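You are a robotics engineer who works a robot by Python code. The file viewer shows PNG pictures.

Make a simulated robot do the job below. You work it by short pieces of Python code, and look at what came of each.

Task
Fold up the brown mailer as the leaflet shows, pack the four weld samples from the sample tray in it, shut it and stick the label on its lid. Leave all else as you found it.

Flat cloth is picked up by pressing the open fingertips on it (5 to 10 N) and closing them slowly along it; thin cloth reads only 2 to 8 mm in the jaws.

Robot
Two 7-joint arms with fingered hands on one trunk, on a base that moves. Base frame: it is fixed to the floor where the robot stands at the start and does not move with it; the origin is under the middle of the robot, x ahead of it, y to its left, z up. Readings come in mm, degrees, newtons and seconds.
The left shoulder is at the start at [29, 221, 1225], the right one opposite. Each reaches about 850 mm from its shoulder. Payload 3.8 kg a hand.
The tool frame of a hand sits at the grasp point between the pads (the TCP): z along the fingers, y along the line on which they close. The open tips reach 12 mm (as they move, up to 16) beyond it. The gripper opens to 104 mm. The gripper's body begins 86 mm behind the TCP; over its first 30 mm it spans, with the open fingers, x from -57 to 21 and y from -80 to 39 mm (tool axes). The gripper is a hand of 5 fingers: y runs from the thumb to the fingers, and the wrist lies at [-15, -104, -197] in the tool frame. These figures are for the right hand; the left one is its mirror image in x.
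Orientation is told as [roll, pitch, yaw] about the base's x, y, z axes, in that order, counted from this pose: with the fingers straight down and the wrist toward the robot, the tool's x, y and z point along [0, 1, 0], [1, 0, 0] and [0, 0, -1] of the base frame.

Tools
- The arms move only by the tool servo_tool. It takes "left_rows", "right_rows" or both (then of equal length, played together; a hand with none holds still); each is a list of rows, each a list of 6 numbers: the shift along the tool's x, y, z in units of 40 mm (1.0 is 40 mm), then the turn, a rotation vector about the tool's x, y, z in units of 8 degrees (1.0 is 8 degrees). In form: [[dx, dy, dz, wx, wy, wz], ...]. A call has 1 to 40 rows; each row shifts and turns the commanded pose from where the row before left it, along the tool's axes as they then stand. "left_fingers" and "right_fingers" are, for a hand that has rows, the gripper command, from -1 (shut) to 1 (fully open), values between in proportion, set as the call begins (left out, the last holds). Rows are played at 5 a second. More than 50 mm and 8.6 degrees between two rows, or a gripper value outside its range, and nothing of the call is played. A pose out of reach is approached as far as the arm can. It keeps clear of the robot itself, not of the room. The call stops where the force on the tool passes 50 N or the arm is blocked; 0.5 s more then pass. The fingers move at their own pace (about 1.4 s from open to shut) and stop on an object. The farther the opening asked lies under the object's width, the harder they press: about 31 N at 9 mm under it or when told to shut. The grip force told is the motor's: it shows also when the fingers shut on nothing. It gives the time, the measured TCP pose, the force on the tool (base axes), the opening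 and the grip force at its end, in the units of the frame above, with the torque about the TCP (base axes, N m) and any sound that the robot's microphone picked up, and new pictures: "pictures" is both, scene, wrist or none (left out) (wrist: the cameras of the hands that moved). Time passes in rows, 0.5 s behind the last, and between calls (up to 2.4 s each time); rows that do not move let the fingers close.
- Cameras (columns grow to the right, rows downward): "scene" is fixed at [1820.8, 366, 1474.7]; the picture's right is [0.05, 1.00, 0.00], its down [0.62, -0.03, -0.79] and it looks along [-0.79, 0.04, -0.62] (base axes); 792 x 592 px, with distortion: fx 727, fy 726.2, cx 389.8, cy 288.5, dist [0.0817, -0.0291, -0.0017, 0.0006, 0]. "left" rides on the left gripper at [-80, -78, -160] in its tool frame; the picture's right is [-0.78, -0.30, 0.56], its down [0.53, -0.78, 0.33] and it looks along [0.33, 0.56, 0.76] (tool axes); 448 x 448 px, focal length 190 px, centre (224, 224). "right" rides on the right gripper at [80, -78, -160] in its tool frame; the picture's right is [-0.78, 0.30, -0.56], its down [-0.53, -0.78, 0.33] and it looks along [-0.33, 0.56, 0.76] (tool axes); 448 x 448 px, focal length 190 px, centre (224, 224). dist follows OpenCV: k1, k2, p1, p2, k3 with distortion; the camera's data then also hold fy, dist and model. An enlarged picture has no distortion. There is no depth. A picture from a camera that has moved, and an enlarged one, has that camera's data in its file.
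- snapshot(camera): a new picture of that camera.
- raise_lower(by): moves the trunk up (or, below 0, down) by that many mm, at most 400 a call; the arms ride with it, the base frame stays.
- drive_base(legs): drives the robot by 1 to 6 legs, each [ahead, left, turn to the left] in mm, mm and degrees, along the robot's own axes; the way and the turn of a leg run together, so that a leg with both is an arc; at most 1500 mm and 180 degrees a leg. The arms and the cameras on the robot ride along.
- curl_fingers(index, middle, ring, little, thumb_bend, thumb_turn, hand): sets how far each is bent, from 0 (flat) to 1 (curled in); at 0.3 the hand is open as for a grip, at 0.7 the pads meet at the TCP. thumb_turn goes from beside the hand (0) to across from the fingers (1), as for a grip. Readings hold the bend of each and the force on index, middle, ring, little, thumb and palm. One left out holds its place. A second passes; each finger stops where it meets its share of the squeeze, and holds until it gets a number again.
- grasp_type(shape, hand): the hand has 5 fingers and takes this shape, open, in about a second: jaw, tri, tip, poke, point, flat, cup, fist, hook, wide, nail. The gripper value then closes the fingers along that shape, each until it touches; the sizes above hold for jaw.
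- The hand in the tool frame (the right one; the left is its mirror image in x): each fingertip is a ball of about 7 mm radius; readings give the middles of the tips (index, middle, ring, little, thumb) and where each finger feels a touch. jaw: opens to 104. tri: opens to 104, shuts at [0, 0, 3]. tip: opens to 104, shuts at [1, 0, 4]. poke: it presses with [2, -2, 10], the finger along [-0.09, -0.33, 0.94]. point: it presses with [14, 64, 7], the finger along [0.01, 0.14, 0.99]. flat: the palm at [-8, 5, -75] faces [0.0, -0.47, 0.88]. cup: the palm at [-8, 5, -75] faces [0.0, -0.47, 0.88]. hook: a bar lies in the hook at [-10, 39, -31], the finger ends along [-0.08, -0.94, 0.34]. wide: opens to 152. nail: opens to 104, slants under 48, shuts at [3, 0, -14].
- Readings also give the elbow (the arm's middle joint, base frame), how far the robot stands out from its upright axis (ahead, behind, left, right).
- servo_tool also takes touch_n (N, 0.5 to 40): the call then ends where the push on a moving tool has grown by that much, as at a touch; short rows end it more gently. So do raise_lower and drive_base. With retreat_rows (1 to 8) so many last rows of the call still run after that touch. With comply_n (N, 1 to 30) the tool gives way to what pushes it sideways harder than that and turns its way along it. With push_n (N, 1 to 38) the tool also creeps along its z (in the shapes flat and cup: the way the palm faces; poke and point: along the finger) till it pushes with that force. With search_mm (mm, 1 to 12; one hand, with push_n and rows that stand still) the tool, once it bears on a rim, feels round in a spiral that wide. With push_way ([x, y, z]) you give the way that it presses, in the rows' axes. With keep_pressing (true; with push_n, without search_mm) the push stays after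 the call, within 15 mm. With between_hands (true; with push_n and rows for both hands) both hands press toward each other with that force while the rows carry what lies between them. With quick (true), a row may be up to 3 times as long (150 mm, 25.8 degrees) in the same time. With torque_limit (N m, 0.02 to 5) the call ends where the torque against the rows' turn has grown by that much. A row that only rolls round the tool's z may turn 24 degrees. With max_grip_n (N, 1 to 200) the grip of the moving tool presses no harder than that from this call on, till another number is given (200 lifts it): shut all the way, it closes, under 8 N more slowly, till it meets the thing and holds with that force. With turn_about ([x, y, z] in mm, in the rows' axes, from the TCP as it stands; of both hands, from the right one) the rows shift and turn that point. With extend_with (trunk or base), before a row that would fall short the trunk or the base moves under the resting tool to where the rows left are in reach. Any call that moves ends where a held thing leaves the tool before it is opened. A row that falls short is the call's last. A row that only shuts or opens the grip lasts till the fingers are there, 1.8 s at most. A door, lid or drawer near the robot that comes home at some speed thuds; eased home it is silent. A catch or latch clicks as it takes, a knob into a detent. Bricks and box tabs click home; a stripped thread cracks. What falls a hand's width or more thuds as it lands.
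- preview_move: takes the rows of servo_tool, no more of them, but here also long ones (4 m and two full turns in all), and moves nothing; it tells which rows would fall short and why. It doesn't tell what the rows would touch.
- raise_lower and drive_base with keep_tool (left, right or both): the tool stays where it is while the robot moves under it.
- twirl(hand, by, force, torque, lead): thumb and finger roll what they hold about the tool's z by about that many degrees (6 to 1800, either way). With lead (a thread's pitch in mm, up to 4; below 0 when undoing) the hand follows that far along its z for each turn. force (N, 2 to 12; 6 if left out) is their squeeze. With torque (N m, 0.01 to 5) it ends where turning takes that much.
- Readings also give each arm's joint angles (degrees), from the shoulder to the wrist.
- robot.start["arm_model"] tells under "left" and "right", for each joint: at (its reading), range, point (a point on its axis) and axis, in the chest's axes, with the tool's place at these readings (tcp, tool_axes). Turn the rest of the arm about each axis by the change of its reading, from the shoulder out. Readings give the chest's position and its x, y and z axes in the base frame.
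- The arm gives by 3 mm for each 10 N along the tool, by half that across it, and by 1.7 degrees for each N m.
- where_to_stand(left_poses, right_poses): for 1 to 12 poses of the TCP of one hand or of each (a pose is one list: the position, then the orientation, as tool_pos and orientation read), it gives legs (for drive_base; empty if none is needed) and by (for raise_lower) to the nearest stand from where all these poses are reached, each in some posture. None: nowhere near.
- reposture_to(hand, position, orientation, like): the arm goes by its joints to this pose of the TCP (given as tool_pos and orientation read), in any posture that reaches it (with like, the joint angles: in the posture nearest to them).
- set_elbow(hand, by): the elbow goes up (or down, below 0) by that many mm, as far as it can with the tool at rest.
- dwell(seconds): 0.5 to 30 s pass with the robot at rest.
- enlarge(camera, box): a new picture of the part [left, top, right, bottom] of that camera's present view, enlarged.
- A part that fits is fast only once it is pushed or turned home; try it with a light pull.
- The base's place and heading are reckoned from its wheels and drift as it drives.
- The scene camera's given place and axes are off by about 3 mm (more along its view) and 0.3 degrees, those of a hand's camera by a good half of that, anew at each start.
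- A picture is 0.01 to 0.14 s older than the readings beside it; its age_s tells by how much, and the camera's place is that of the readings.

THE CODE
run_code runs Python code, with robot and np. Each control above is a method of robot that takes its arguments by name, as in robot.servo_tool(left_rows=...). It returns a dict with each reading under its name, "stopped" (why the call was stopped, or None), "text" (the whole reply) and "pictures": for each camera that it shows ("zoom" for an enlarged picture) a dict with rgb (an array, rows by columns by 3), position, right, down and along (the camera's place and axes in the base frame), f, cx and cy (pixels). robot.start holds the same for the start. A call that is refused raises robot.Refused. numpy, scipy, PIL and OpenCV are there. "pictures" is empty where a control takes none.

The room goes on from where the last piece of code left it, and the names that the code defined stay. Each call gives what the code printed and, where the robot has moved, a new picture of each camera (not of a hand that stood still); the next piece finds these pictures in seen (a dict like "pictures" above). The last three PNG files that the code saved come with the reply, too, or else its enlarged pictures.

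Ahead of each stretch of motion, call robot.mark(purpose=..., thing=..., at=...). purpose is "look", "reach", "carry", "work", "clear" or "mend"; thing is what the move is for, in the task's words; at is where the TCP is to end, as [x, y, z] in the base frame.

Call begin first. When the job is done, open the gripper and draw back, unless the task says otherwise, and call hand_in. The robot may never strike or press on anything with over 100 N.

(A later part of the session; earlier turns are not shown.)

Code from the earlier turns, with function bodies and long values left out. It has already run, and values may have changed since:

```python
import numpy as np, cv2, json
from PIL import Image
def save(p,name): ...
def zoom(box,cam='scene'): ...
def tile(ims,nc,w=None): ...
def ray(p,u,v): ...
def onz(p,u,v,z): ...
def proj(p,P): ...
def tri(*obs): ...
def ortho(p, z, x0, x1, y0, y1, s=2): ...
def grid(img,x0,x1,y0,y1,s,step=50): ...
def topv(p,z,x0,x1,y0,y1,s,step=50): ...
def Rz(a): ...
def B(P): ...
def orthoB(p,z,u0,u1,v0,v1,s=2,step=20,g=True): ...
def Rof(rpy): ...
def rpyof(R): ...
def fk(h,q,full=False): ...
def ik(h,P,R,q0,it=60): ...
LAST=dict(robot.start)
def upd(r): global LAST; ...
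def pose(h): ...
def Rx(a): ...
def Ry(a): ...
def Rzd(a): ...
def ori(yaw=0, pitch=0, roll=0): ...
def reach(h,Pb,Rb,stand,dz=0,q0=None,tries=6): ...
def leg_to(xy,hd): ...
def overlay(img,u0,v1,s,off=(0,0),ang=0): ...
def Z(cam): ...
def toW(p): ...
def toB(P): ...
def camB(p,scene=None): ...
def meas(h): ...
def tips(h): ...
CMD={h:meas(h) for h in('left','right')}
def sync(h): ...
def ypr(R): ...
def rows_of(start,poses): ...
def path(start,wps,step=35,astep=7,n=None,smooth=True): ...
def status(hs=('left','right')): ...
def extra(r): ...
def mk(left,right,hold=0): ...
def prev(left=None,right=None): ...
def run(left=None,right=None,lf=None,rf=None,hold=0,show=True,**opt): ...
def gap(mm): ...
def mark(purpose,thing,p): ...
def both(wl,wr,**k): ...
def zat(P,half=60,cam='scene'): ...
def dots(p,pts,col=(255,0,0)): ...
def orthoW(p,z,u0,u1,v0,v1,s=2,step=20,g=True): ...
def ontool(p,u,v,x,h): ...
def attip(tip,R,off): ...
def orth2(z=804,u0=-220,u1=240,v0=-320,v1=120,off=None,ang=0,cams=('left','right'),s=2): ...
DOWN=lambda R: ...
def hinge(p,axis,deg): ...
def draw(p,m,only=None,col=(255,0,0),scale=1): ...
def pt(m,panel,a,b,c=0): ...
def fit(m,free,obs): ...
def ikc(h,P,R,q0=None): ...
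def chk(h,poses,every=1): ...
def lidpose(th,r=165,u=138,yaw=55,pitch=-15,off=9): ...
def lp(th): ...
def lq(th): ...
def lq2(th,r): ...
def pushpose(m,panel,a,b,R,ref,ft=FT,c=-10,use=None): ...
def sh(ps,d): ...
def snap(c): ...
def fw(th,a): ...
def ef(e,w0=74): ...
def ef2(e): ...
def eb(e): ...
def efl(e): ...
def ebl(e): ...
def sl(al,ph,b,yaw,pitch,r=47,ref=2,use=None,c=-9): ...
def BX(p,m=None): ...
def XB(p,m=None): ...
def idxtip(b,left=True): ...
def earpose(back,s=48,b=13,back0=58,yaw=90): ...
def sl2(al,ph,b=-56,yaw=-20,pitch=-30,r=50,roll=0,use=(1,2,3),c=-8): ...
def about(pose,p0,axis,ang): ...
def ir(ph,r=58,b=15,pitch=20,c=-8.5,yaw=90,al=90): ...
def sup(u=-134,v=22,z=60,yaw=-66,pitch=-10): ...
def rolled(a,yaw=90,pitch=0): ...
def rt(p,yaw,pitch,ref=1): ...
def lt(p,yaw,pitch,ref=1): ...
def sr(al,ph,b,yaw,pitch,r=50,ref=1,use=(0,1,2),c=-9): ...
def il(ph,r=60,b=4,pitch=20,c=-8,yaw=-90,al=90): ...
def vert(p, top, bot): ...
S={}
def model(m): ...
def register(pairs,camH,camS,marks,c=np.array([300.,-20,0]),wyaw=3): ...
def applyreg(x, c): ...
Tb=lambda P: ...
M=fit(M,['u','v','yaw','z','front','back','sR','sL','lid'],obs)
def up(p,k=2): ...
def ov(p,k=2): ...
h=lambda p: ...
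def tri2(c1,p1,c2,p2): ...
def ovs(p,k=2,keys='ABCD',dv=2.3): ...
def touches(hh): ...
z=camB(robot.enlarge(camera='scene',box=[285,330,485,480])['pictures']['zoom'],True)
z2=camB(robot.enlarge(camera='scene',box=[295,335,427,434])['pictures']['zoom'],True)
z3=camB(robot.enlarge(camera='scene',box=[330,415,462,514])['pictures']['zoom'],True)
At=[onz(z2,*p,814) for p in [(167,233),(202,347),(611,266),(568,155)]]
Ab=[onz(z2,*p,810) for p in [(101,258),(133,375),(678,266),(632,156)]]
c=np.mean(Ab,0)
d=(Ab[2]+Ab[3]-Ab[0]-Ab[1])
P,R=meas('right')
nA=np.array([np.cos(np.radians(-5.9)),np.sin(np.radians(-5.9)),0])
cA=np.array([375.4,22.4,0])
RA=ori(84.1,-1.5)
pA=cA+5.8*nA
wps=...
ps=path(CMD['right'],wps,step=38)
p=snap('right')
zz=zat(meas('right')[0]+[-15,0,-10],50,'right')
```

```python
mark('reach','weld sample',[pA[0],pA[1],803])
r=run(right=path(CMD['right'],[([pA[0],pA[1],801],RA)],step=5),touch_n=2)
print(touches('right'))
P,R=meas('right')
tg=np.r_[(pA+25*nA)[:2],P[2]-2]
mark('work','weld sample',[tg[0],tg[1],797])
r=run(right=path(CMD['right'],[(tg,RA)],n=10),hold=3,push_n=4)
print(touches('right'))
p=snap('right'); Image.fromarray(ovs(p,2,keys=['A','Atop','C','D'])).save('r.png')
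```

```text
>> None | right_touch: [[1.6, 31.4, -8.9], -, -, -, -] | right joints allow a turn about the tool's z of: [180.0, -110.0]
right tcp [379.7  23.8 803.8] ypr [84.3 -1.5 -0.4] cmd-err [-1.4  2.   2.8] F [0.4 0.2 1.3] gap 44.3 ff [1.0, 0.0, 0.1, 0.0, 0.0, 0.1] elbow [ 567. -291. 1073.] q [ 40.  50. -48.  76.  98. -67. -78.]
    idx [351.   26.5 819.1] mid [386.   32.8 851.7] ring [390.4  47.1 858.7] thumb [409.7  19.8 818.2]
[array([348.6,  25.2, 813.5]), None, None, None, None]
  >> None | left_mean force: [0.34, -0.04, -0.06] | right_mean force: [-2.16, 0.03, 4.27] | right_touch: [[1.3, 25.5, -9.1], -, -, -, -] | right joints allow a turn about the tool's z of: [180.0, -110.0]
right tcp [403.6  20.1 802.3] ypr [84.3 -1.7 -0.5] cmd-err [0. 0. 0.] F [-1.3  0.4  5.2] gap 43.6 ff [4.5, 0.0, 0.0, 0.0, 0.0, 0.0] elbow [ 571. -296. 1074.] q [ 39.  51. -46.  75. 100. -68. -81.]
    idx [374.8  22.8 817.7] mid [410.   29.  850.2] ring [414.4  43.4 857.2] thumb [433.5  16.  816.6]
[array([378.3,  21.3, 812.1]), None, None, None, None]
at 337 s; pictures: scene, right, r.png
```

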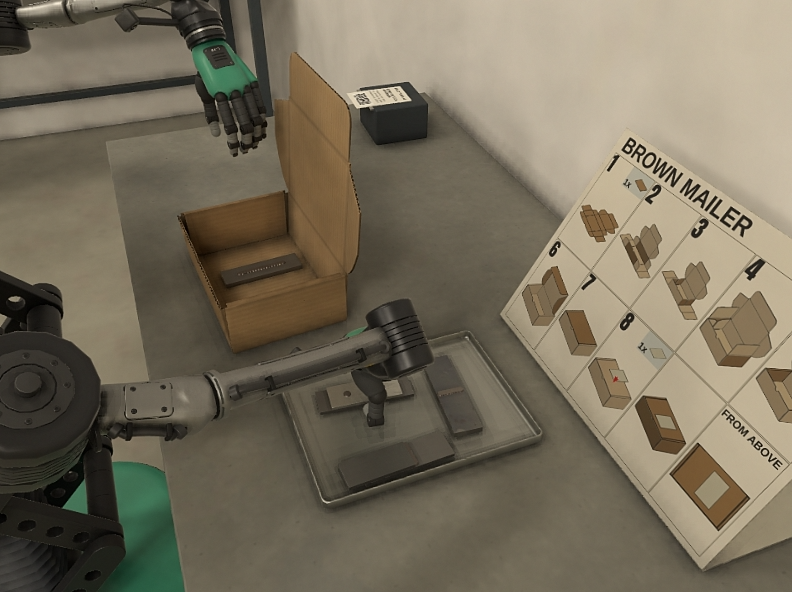

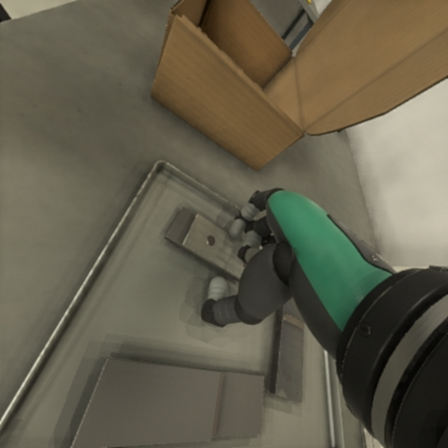

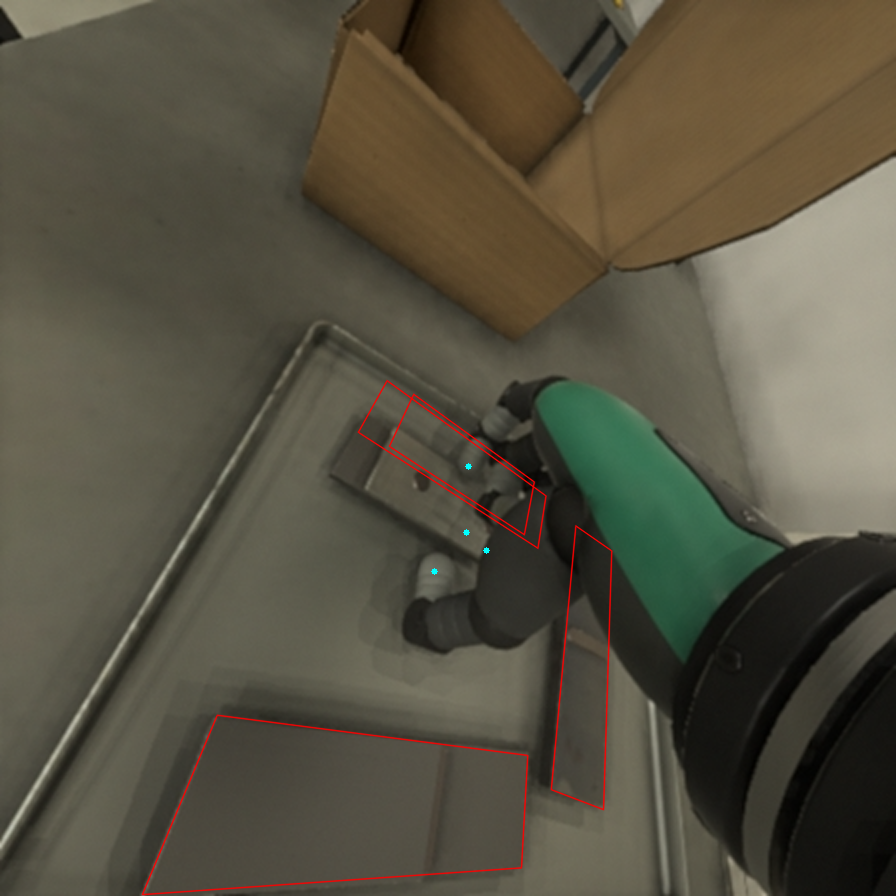

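```python
P,R=meas('right')
tg=P-5.5*nA+[0,0,-3.5]
mark('reach','weld sample',[tg[0],tg[1],797])
r=run(right=path(CMD['right'],[(P-4*nA+[0,0,0.5],RA),(tg,RA)],n=3),hold=5,push_n=3)
print(touches('right'))
z=zat([398,20,810],45); Image.fromarray(ovs(z,1,keys=[])).save('z.png')
```

```text
>> None | left_mean force: [-0.44, 0.2, 0.13] | right_mean force: [0.51, -0.23, 2.32] | right_touch: [-, -, -, -, [-1.7, -24.4, -7.6]] | right joints allow a turn about the tool's z of: [180.0, -110.0]
right tcp [399.7  18.8 798. ] ypr [84.2 -1.2  0.1] cmd-err [0. 0. 0.] F [ 0.8 -0.9  3.7] gap 44.0 ff [0.0, 0.0, 0.1, 0.1, 3.1, 0.0] elbow [ 566. -289. 1074.] q [ 39.  50. -47.  74.  99. -68. -80.]
    idx [370.8  21.7 813.1] mid [405.8  28.2 845.9] ring [410.1  42.7 852.7] thumb [429.6  14.9 812.6]
[None, None, None, None, array([424.3,  18. , 805.1])]
at 339 s; pictures: scene, right, z.png
```

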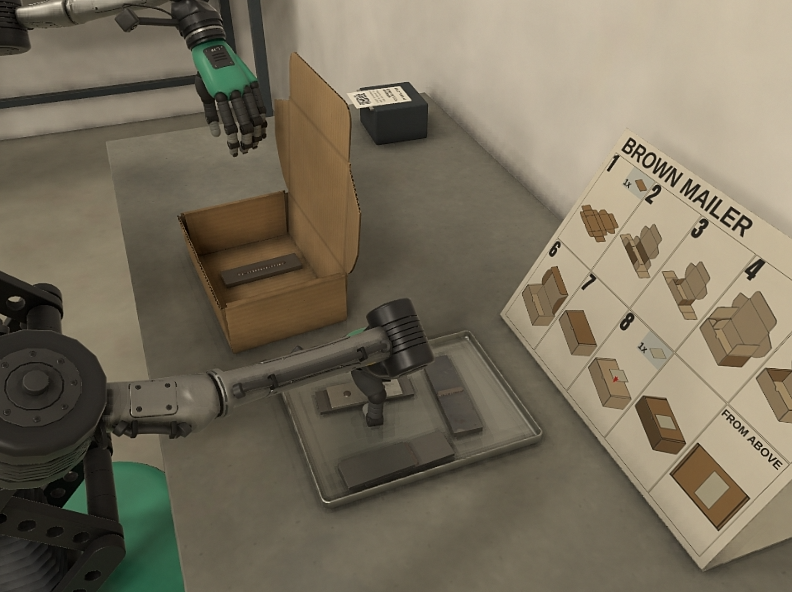

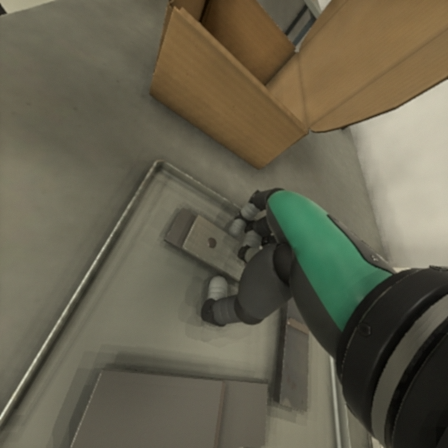

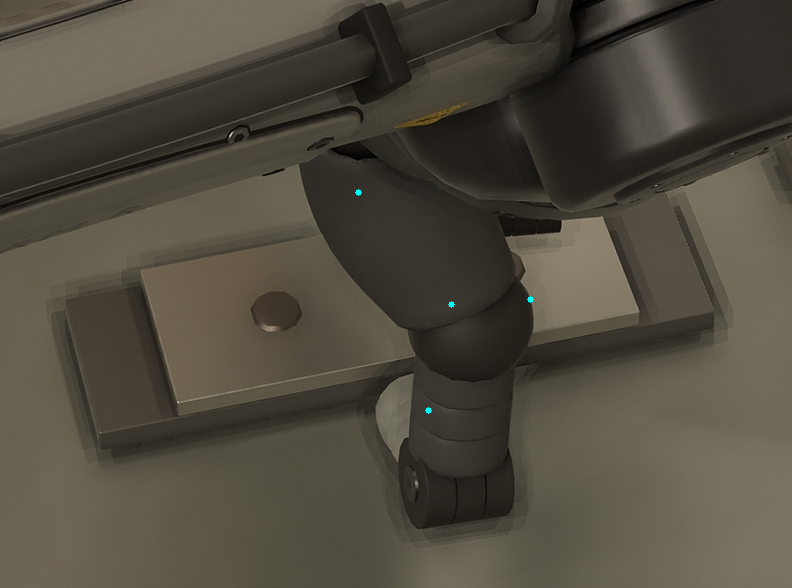

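```python
At=[onz(z,*p,814) for p in [(142,270),(179,402),(639,312),(604,217)]]
print(np.round(At,1)); cc=(At[0]+At[2])/2+[-1.3,2.3,0]; P,R=meas('right'); print(cc,(cc-P)@R)
if abs(((cc-P)@R)[0])<3:
    r=run(right=[CMD['right']],hold=7,push_n=3,rf=-1,max_grip_n=12)
    print(touches('right'),LAST['right_gripper_force'],LAST['right_touch'])
    P,R=meas('right'); tg=P+[0,0,34]
    mark('carry','weld sample',tg)
    r=run(right=path(CMD['right'],[(tg,R)],n=5),hold=2)
    print(touches('right'),LAST['right_gripper_force'],LAST['right_wrist_torque'])
    z=zat([398,20,840],45); Image.fromarray(z['rgb']).save('z.png')
```

```text
[[377.5 -24.5 814. ]
 [412.4 -28.3 814. ]
 [422.4  60.1 814. ]
 [396.5  63.2 814. ]]
[398.63219144  20.06269296 814.        ] [ -1.09437624   1.50896719 -15.97383585]
  >> None | left_mean force: [0.14, 0.19, -0.28] | right_mean force: [0.38, 0.13, 2.92] | right_touch: [[0.9, 19.2, -12.3], -, -, -, [-1.4, -17.4, -9.9]] | right joints allow a turn about the tool's z of: [180.0, -110.0]
right tcp [399.7  18.8 797.5] ypr [84.2 -1.2  0.1] cmd-err [0. 0. 0.] F [0.7 0.2 3.4] gap 32.8 ff [9.6, 0.0, 0.0, 0.1, 11.0, 0.1] elbow [ 568. -291. 1071.] q [ 39.  50. -47.  74.  99. -68. -80.]
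    idx [375.6  20.  811.7] mid [405.4  27.6 852.9] ring [411.1  42.7 860.6] thumb [422.5  14.2 812.1]
[array([380.8,  19.9, 810.2]), None, None, None, array([417.3,  18.4, 807. ])] 12.5 [[0.9, 19.2, -12.3], None, None, None, [-1.4, -17.4, -9.9]]
  >> None | left_mean force: [0.25, -0.23, 0.05] | right_mean force: [-0.26, -0.33, -2.66] | right_touch: [[0.9, 19.1, -12.0], -, -, -, [-0.1, -17.2, -10.2]] | right joints allow a turn about the tool's z of: [170.0, -110.0]
right tcp [400.5  20.  829.7] ypr [84.1 -1.3  0.3] cmd-err [ 0.8  1.2 -1.8] F [-0.   0.2 -2.9] gap 32.2 ff [9.1, 0.1, 0.1, 0.1, 9.0, 0.0] elbow [ 578. -293. 1082.] q [ 40.  52. -45.  78.  99. -70. -77.]
    idx [376.4  21.3 844. ] mid [404.5  29.1 888.3] ring [409.8  44.6 893.9] thumb [423.4  15.4 844.3]
[array([381.7,  21.2, 842.1]), None, None, None, array([417.8,  18.4, 839.5])] 12.0 [0.01, 0.0, 0.01]
at 342 s; pictures: scene, right, z.png
```

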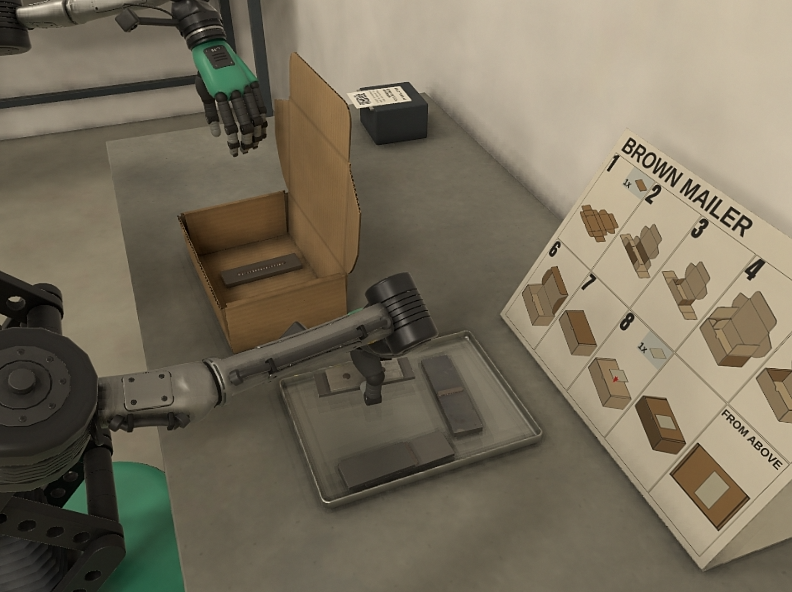

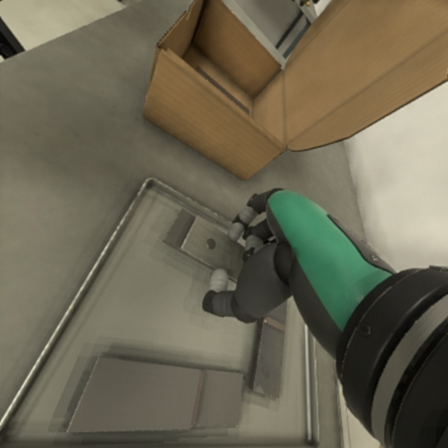

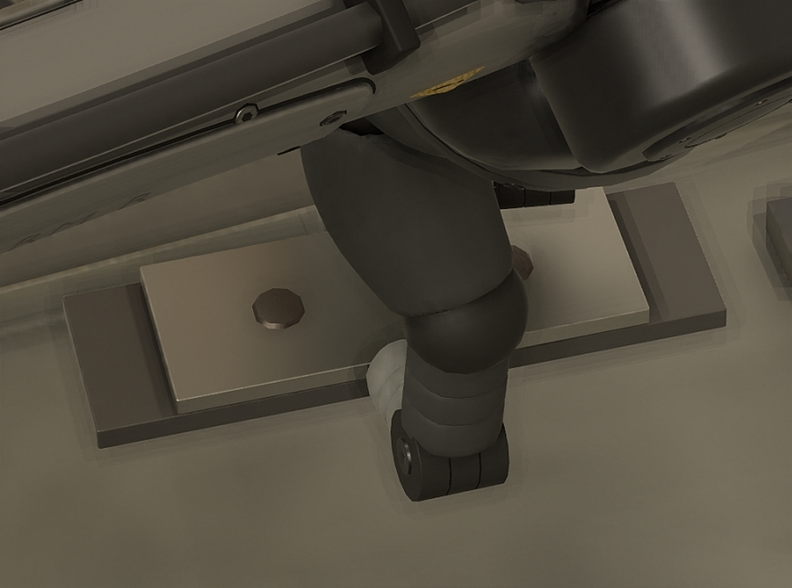

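```python
Rb=ori(M['yaw']+90,-1.2)
tgt=XB([32,8,0])
wps=[([399,14,868],ori(85.5,-1.3)),([350,-12,905],ori(89,-1.3)),([250,-33,911],Rb),([tgt[0]+8,tgt[1],903],Rb),([tgt[0],tgt[1],870],Rb),([tgt[0],tgt[1],810],Rb)]
ps=path(CMD['right'],wps,step=25); print(len(ps))
mark('carry','weld sample',[tgt[0],tgt[1],799])
r=run(right=ps)
print(touches('right'))
if not r['stopped']:
    r=run(right=path(CMD['right'],[([tgt[0],tgt[1],795],Rb)],step=4),touch_n=2.5)
    print(touches('right'))
z3=camB(robot.enlarge(camera='scene',box=[330,400,490,520])['pictures']['zoom'],True)
Image.fromarray(ovs(z3,1,keys=['C','D'],dv=0)).save('z3.png')
```

```text
17
  >> None | right_touch: [[1.1, 18.7, -12.0], -, -, -, [0.2, -16.9, -10.9]] | right joints allow a turn about the tool's z of: [160.0, -140.0]
right tcp [161.4 -34.7 807.9] ypr [93.2 -1.2  0. ] cmd-err [-0.1  1.9 -2.1] F [ 0.1  0.5 -2.7] gap 31.9 ff [8.9, 0.1, 0.0, 0.1, 9.0, 0.0] elbow [ 492. -252. 1032.] q [ 43.  33. -60.  90.  80. -62. -54.]
    idx [137.4 -37.4 822.1] mid [163.8 -25.5 866.6] ring [166.6  -9.3 872.3] thumb [184.7 -35.8 822.5]
[array([143.1, -36.8, 820.3]), None, None, None, array([178.5, -34. , 818.4])]
  >> stopped in row 4 (right hand): the force on the tool changed by as much as was asked; the commanded pose now lies on the row's line, as far along as the tool got | right_touch: [[1.2, 19.7, -12.2], -, -, -, [0.1, -16.5, -9.6]] | right joints allow a turn about the tool's z of: [170.0, -130.0] | stopped in row 4 (right hand): the force on the tool changed by as much as was asked; the commanded pose now lies on the row's line, as far along as the tool got
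right tcp [161.9 -35.1 796.8] ypr [93.3 -1.3  0. ] cmd-err [0. 0. 0.] F [-0.2 -1.2 -1.8] gap 31.9 ff [9.3, 0.0, 0.0, 0.1, 9.4, 0.0] elbow [ 492. -254. 1033.] q [ 42.  32. -60.  89.  79. -62. -55.]
    idx [137.9 -37.8 811.1] mid [164.4 -25.8 855.4] ring [167.1  -9.7 861.2] thumb [185.2 -36.1 811.4]
[array([142.6, -37.4, 809.4]), None, None, None, array([178.6, -34.3, 806. ])]
at 348 s; pictures: scene, right, z3.png
```

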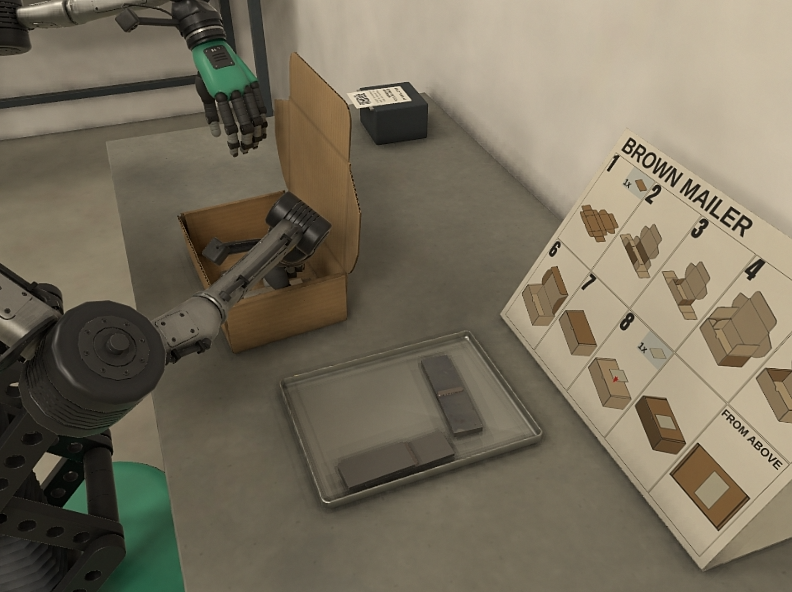

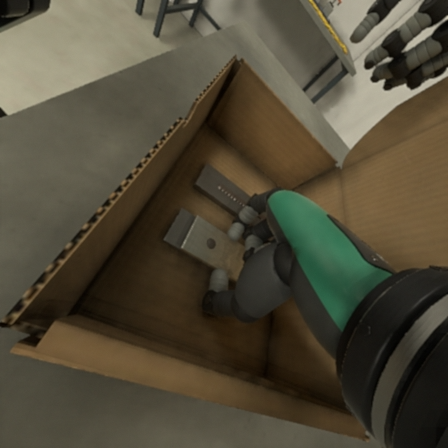

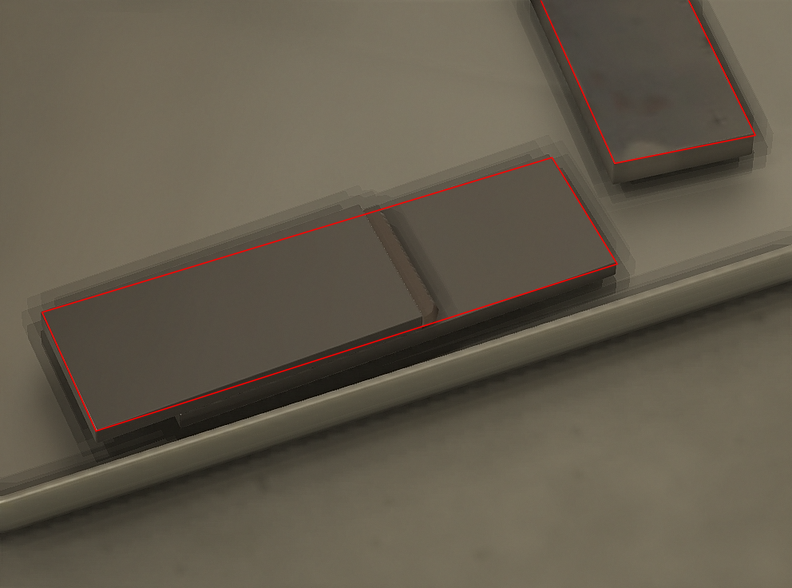

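```python
P,R=meas('right')
RC=ori(91.7,-1.2); nC=np.array([np.cos(np.radians(1.7)),np.sin(np.radians(1.7)),0]); pC=np.array([507.3,14.3,0])
mark('clear','weld sample',[P[0],P[1],895])
r=run(right=[(P,R),(P,R)],rf=gap(44),show=False)
mark('reach','weld sample',[pC[0],pC[1],806])
wps=[(P+[0,0,45],R),([P[0]+10,P[1],890],R),([250,-28,905],ori(92.5,-1.2)),([420,0,895],RC),([pC[0]-6,pC[1]-1,862],RC),([pC[0],pC[1],820],RC)]
ps=path(CMD['right'],wps,step=38)
r=run(right=ps)
p=snap('right'); Image.fromarray(ovs(p,2,keys=['C','D'])).save('r.png')
zz=zat(meas('right')[0]+[15,-15,-10],60,'right'); Image.fromarray(cv2.resize(ovs(zz,1,keys=['C']),None,fx=1.5,fy=1.5)).save('z.png')
```

```text
>> None | left_mean force: [-0.27, -0.03, 0.05] | right_mean force: [-0.19, -0.09, -0.12] | right_touch: [-, -, -, -, [-2.9, -24.9, -5.7]] | right joints allow a turn about the tool's z of: [170.0, -130.0]
  >> None | right joints allow a turn about the tool's z of: [70.0, -80.0]
right tcp [507.3  14.3 820.9] ypr [91.9 -1.2  0.1] cmd-err [-0.   0.   0.9] F [-0.3 -0.1 -0.4] gap 43.4 ff [0.0, 0.1, 0.0, 0.0, 0.1, 0.0] elbow [ 576. -286. 1088.] q [  43.   52.  -42.   59.  102.  -84. -100.]
    idx [476.6  11.9 834.9] mid [512.4  23.2 868.1] ring [515.5  39.7 876.5] thumb [537.8  14.7 835.4]
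at 353 s; pictures: scene, right, r.png, z.png
```

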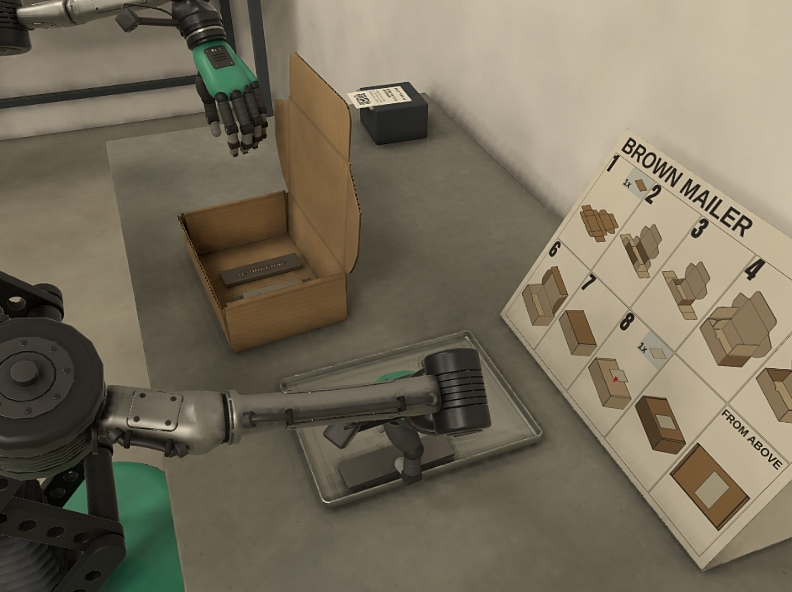

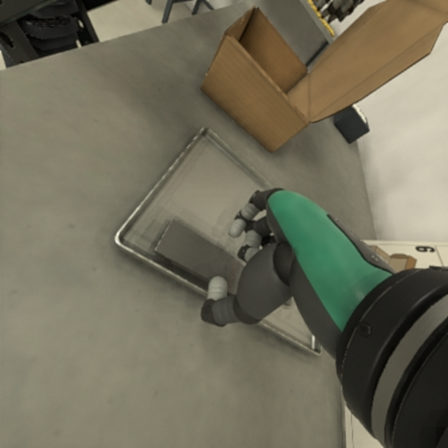

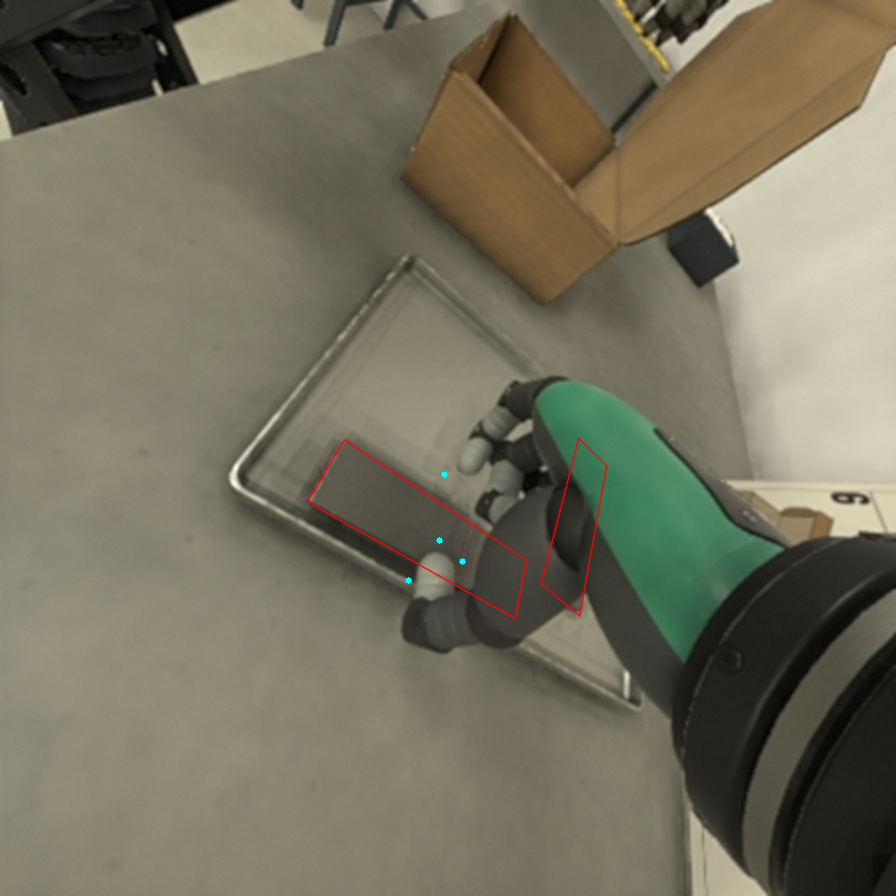

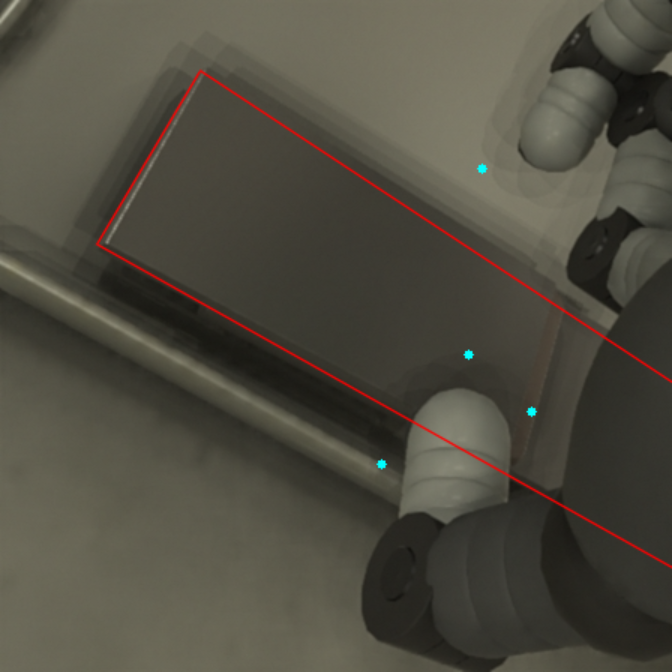

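```python
pC=np.array([506.3,13.8,0])
mark('reach','weld sample',[pC[0],pC[1],805])
r=run(right=path(CMD['right'],[([pC[0],pC[1],801],RC)],step=5),touch_n=2)
print(touches('right'))
P,R=meas('right')
tg=np.r_[(pC-37*nC)[:2],P[2]-5]
mark('work','weld sample',[tg[0],tg[1],798])
r=run(right=path(CMD['right'],[(tg,RC)],n=11),hold=3,push_n=3)
print(touches('right'))
p=snap('right'); Image.fromarray(ovs(p,2,keys=['C','D'])).save('r.png')
z=zat([478,14,810],45); Image.fromarray(ovs(z,1,keys=[])).save('z.png')
```

```text
>> stopped in row 4 (right hand): the force on the tool changed by as much as was asked; the commanded pose now lies on the row's line, as far along as the tool got | right_touch: [-, -, -, -, [-2.8, -32.4, -7.3]] | right joints allow a turn about the tool's z of: [70.0, -80.0] | stopped in row 4 (right hand): the force on the tool changed by as much as was asked; the commanded pose now lies on the row's line, as far along as the tool got
right tcp [504.7  13.8 807. ] ypr [91.9 -1.1 -0.1] cmd-err [0. 0. 0.] F [-1.2  0.1  0.8] gap 43.5 ff [0.1, 0.0, 0.0, 0.0, 1.0, 0.0] elbow [ 572. -283. 1087.] q [  44.   52.  -44.   57.  102.  -83. -101.]
    idx [474.   11.3 821. ] mid [509.7  22.5 854.2] ring [512.9  39.  862.7] thumb [535.2  14.1 821.5]
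[None, None, None, None, array([537.1,  17.6, 813.7])]
  >> None | left_mean force: [0.05, -0.05, -0.07] | right_mean force: [1.04, 0.4, 1.01] | right_touch: [-, -, -, -, [1.1, -22.9, -14.2]] | right joints allow a turn about the tool's z of: [60.0, -90.0]
right tcp [471.6  11.4 800.6] ypr [91.9 -1.1  0. ] cmd-err [0. 0. 0.] F [ 1.5 -1.   0.3] gap 43.5 ff [0.0, 0.0, 0.0, 0.1, 1.1, 0.0] elbow [ 576. -286. 1081.] q [ 41.  51. -44.  63. 101. -79. -96.]
    idx [440.9   8.9 814.6] mid [476.6  20.2 847.8] ring [479.7  36.7 856.2] thumb [502.1  11.7 815.1]
[None, None, None, None, array([494.8,  11.1, 814.4])]
at 357 s; pictures: scene, right, r.png, z.png
```

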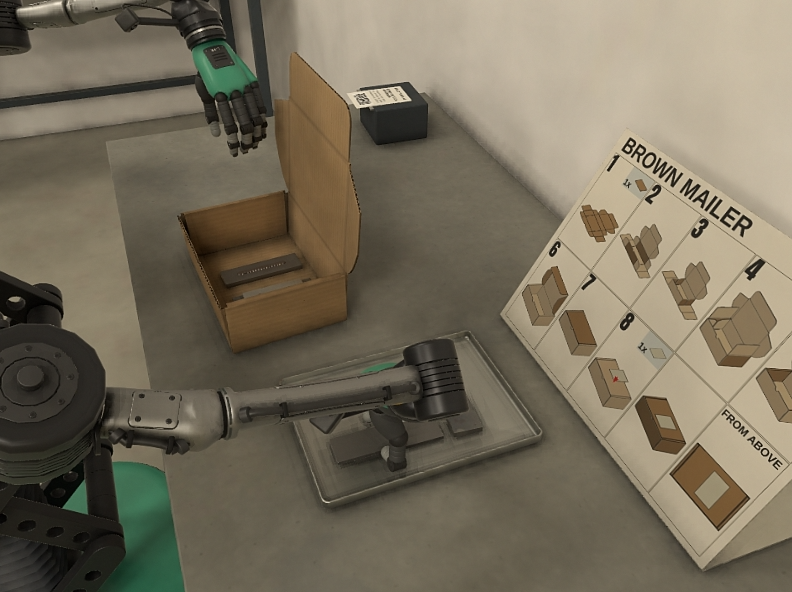

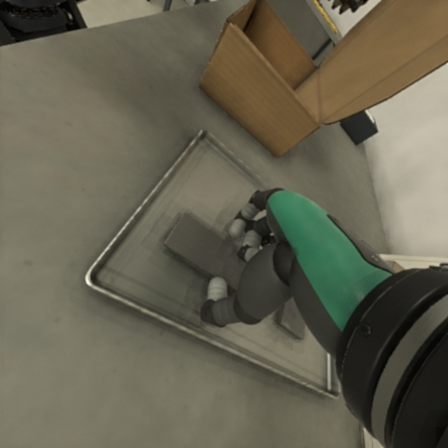

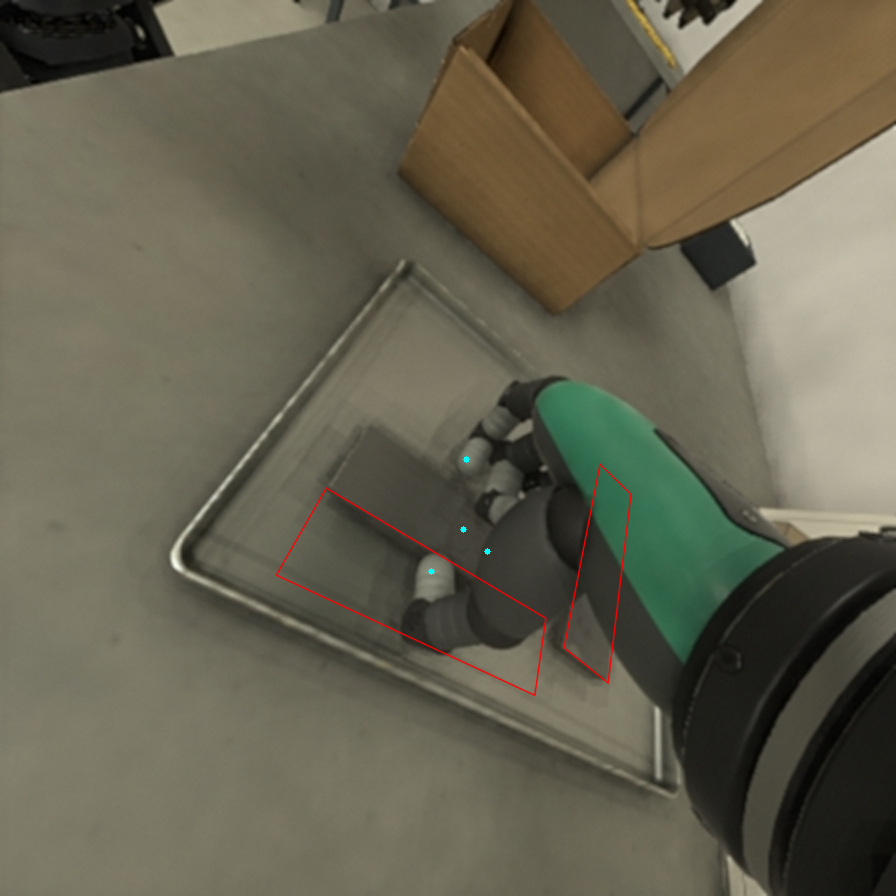

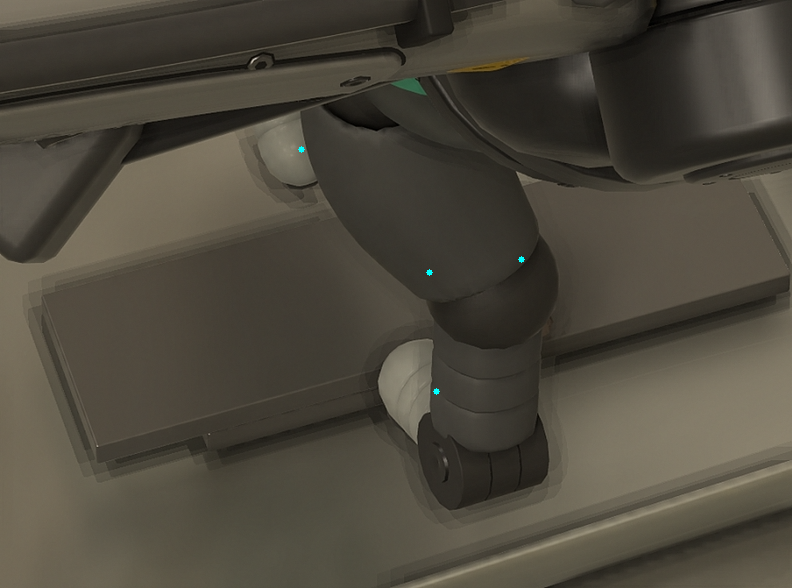

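```python
c1,c2,c3=onz(z,43,296,815),onz(z,97,446,815),onz(z,788,277,810)
d=(c3-c2)[:2]; d/=np.linalg.norm(d); com=(c1+c2)[:2]/2+d*60.0+[-1.3,2.8]
print(c1.round(1),c2.round(1),c3.round(1),np.degrees(np.arctan2(-d[0],d[1])),com)
P,R=meas('right')
tg=np.array([P[0]+2.5,com[1]-0.5,P[2]-2.5]); print(tg)
mark('reach','weld sample',tg)
r=run(right=path(CMD['right'],[(tg,RC)],n=2),hold=5,push_n=3)
print(touches('right'))
```

```text
[459.1 -46.5 815. ] [494.  -47.9 815. ] [499.4  80.4 810. ] -2.401939590672383 [477.74414501  15.53596445]
[474.08112053  15.03596445 798.1       ]
  >> None | left_mean force: [0.24, -0.01, -0.02] | right_mean force: [0.36, -0.89, 3.48] | right_touch: [-, -, -, -, [-3.2, -23.5, -7.4]] | right joints allow a turn about the tool's z of: [60.0, -80.0]
right tcp [473.   16.5 798.4] ypr [91.3 -1.3  0.4] cmd-err [0. 0. 0.] F [ 0.7 -1.3  3.9] gap 44.9 ff [0.1, 0.0, 0.0, 0.0, 3.7, 0.0] elbow [ 569. -284. 1079.] q [ 42.  50. -44.  61. 101. -80. -97.]
    idx [444.6  15.3 813. ] mid [478.3  25.5 845.5] ring [481.6  42.  853.8] thumb [503.5  16.5 812.8]
[None, None, None, None, array([496.6,  20.2, 805.2])]
at 359 s; pictures: scene, right
```

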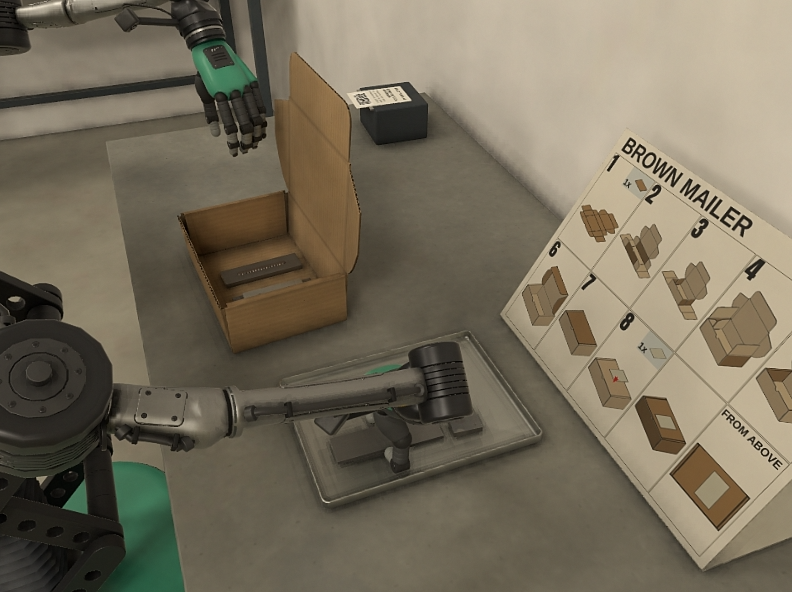

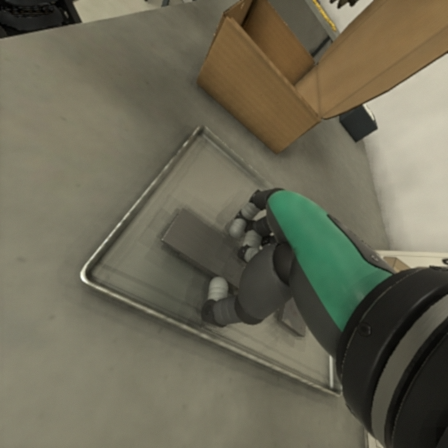

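```python
r=run(right=[CMD['right']],hold=7,push_n=3,rf=-1,max_grip_n=12)
print(touches('right'),LAST['right_gripper_force'],LAST['right_touch'])
P,R=meas('right'); tg=P+[0,0,34]
mark('carry','weld sample',tg)
r=run(right=path(CMD['right'],[(tg,R)],n=5),hold=2)
print(touches('right'),LAST['right_gripper_force'],LAST['right_wrist_torque'])
z=zat([474,16,840],48); Image.fromarray(z['rgb']).save('z.png')
zl=zat(XB([0,0,5]),60,'left'); Image.fromarray(cv2.resize(zl['rgb'],None,fx=1.6,fy=1.6)).save('l.png')
```

```text
>> None | left_mean force: [-0.01, 0.15, 0.06] | right_mean force: [1.16, 0.58, 3.14] | right_touch: [[1.3, 16.7, -12.3], -, -, -, [-0.4, -20.3, -10.3]] | right joints allow a turn about the tool's z of: [200.0, -80.0]
right tcp [472.4  17.4 798.3] ypr [91.3 -1.2  0.5] cmd-err [0. 0. 0.] F [0.7 0.6 1.3] gap 29.9 ff [12.0, 0.0, 0.0, 0.1, 14.0, 0.0] elbow [ 568. -281. 1080.] q [ 42.  50. -44.  61. 101. -80. -97.]
    idx [451.7  14.1 811.3] mid [476.1  26.9 856.3] ring [478.6  42.8 862.6] thumb [497.3  16.6 811.9]
[array([456. ,  15.8, 811. ]), None, None, None, array([492.9,  18.3, 808.2])] 11.6 [[1.3, 16.7, -12.3], None, None, None, [-0.4, -20.3, -10.3]]
  >> None | left_mean force: [-0.01, 0.4, -0.42] | right_mean force: [0.2, -0.18, -2.58] | right_touch: [[1.3, 15.6, -11.4], -, -, -, [0.0, -20.3, -11.5]] | right joints allow a turn about the tool's z of: [240.0, -90.0]
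right tcp [473.7  16.2 831.4] ypr [91.4 -1.3  0.5] cmd-err [ 1.3 -1.2 -0.9] F [-0.3 -0.2 -2.7] gap 28.9 ff [11.6, 0.0, 0.0, 0.1, 11.6, 0.1] elbow [ 579. -288. 1090.] q [ 43.  53. -43.  66. 102. -82. -93.]
    idx [453.   12.9 844.4] mid [477.5  25.7 889.3] ring [480.   42.9 895.5] thumb [498.7  15.5 844.9]
[array([458.4,  14.6, 843.2]), None, None, None, array([494.3,  16.8, 842.4])] 11.7 [0.01, -0.01, 0.01]
at 363 s; pictures: scene, right, z.png, l.png
```

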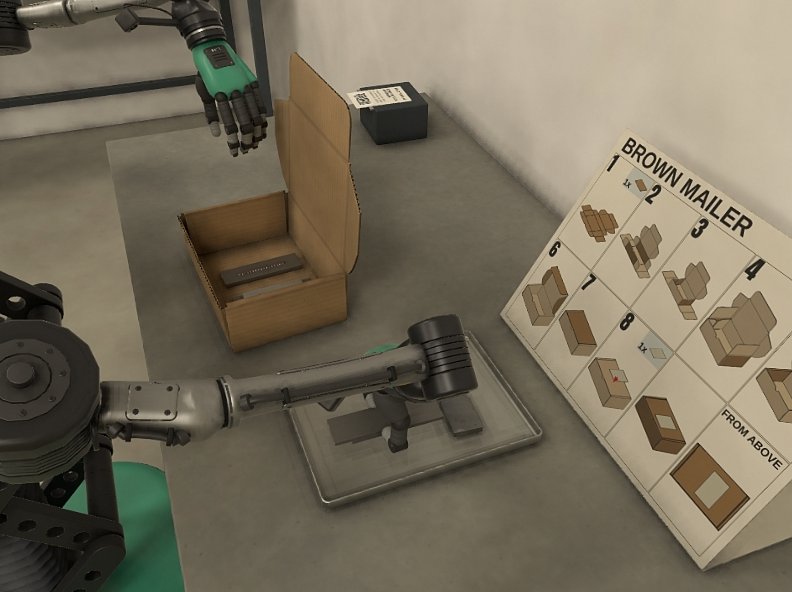

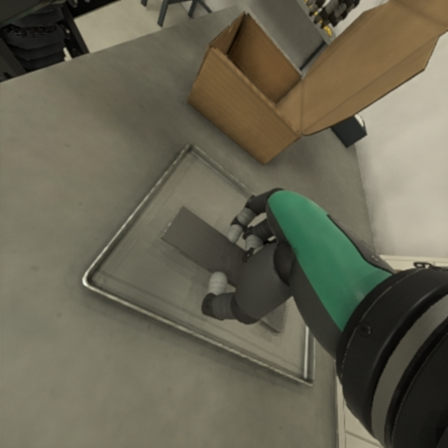

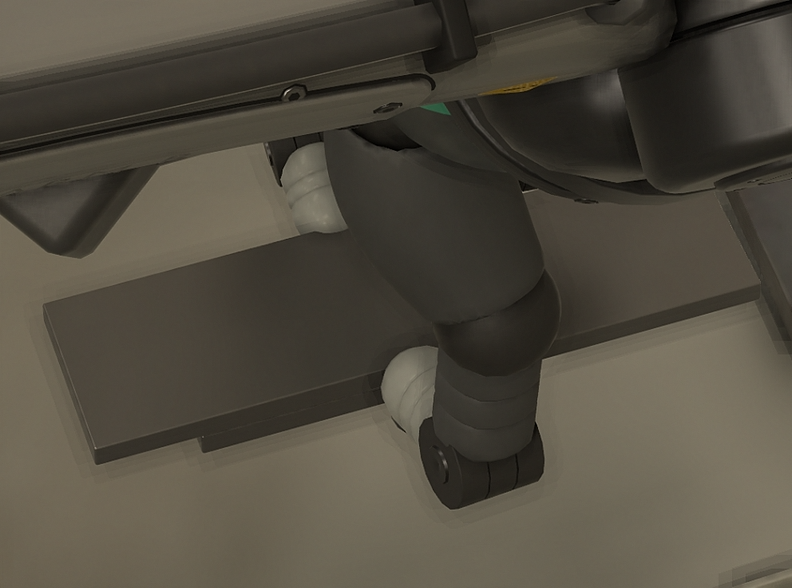

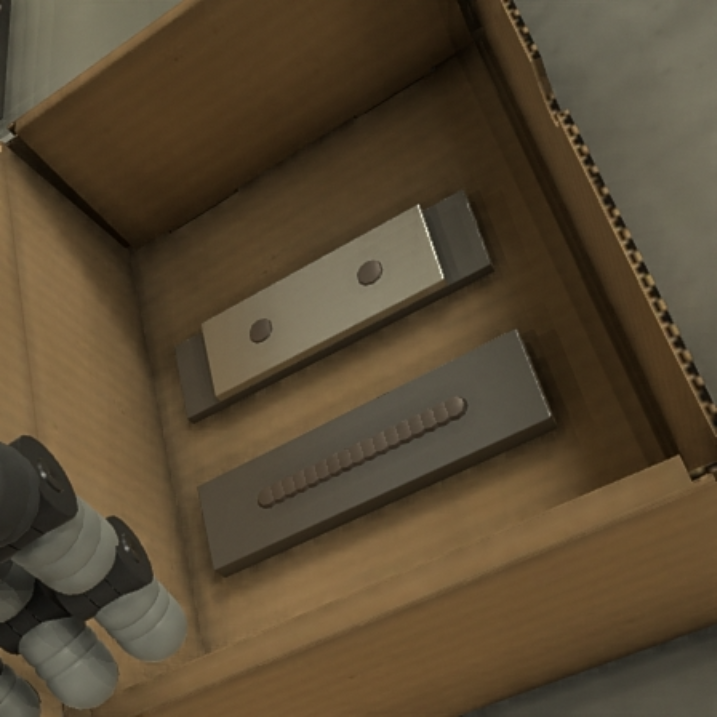

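```python
Bb=[BX(onz(zl,x/1.6,y/1.6,812.5)) for x,y in [(517,330),(554,415),(215,571),(198,488)]]
Ab=[BX(onz(zl,x/1.6,y/1.6,808.5)) for x,y in [(463,191),(493,265),(190,416),(177,345)]]
for V in (Bb,Ab):
    d=V[2]+V[3]-V[0]-V[1]; print(np.round(V,1),np.mean(V,0).round(1),np.degrees(np.arctan2(-d[0],d[1])).round(1))
c1,c2,c3=onz(z,43,305,848),onz(z,94,449,848),onz(z,760,287,843); d=c3-c2
print(c1.round(1),c2.round(1),c3.round(1),np.linalg.norm(d[:2]),np.degrees(np.arctan2(-d[0],d[1])))
```

```text
[[-21.3 -50.4   9.5]
 [-55.7 -51.5   9.5]
 [-57.6  67.5   9.5]
 [-22.6  68.    9.5]] [-39.3   8.4   9.5] 0.8
[[ 45.5 -49.9   5.5]
 [ 10.  -50.3   5.5]
 [ 12.2  67.6   5.5]
 [ 47.2  67.4   5.5]] [28.7  8.7  5.5] -1.0
[458.1 -48.1 848. ] [493.9 -49.8 848. ] [498.3  79.2 843. ] 129.06470539207396 -1.9706771676267159
at 363 s; pictures: none, as the robot has not moved
```

```python
Rb=ori(M['yaw']+90+2.8,-1.2)
tgt=XB([28.7-1.5,4.5,0])
wps=[([466,10,868],ori(92,-1.3)),([385,-12,905],ori(94,-1.3)),([250,-36,911],Rb),([tgt[0]+8,tgt[1],903],Rb),([tgt[0],tgt[1],870],Rb),([tgt[0],tgt[1],820],Rb)]
ps=path(CMD['right'],wps,step=27); print(len(ps))
mark('carry','weld sample',[tgt[0],tgt[1],807])
r=run(right=ps)
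print(touches('right'))
if not r['stopped']:
    r=run(right=path(CMD['right'],[([tgt[0],tgt[1],802],Rb)],step=4),touch_n=2.5)
    print(touches('right'))
zl=zat(XB([0,0,5]),60,'left'); Image.fromarray(cv2.resize(zl['rgb'],None,fx=1.6,fy=1.6)).save('l.png')
z3=camB(robot.enlarge(camera='scene',box=[380,335,540,455])['pictures']['zoom'],True)
Image.fromarray(ovs(z3,1,keys=['D'],dv=0)).save('z3.png')
```

```text
18
  >> None | right_touch: [[1.2, 16.9, -11.4], -, -, -, [-1.5, -19.2, -10.3]] | right joints allow a turn about the tool's z of: [160.0, -140.0]
right tcp [156.9 -42.5 819.8] ypr [96.5 -1.5 -0.2] cmd-err [ 0.  -2.1 -0.2] F [ 0.8  0.1 -2.3] gap 29.1 ff [13.1, 0.0, 0.0, 0.1, 13.1, 0.1] elbow [ 491. -255. 1034.] q [ 42.  32. -57.  92.  79. -66. -56.]
    idx [135.6 -47.1 833.7] mid [160.1 -33.4 877.8] ring [159.7 -16.9 885. ] thumb [182.4 -41.2 833.1]
[array([140.6, -45.6, 831.6]), None, None, None, array([176.1, -38.9, 829.6])]
  >> stopped in row 5 (right hand): the force on the tool changed by as much as was asked; the commanded pose now lies on the row's line, as far along as the tool got | right_touch: [[1.1, 17.0, -10.5], -, -, -, [-1.3, -17.8, -8.5]] | right joints allow a turn about the tool's z of: [170.0, -140.0] | stopped in row 5 (right hand): the force on the tool changed by as much as was asked; the commanded pose now lies on the row's line, as far along as the tool got
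right tcp [157.  -40.5 805.7] ypr [96.5 -1.5 -0.3] cmd-err [0. 0. 0.] F [-0.8 -1.  -2.3] gap 29.6 ff [13.4, 0.0, 0.1, 0.1, 13.2, 0.0] elbow [ 488. -256. 1029.] q [ 41.  32. -58.  90.  79. -65. -57.]
    idx [135.8 -45.1 819.6] mid [160.3 -31.5 863.8] ring [159.9 -14.9 870.9] thumb [182.4 -38.3 820.5]
[array([140.6, -43.5, 816.6]), None, None, None, array([174.8, -37.2, 813.7])]
at 369 s; pictures: scene, right, l.png, z3.png
```

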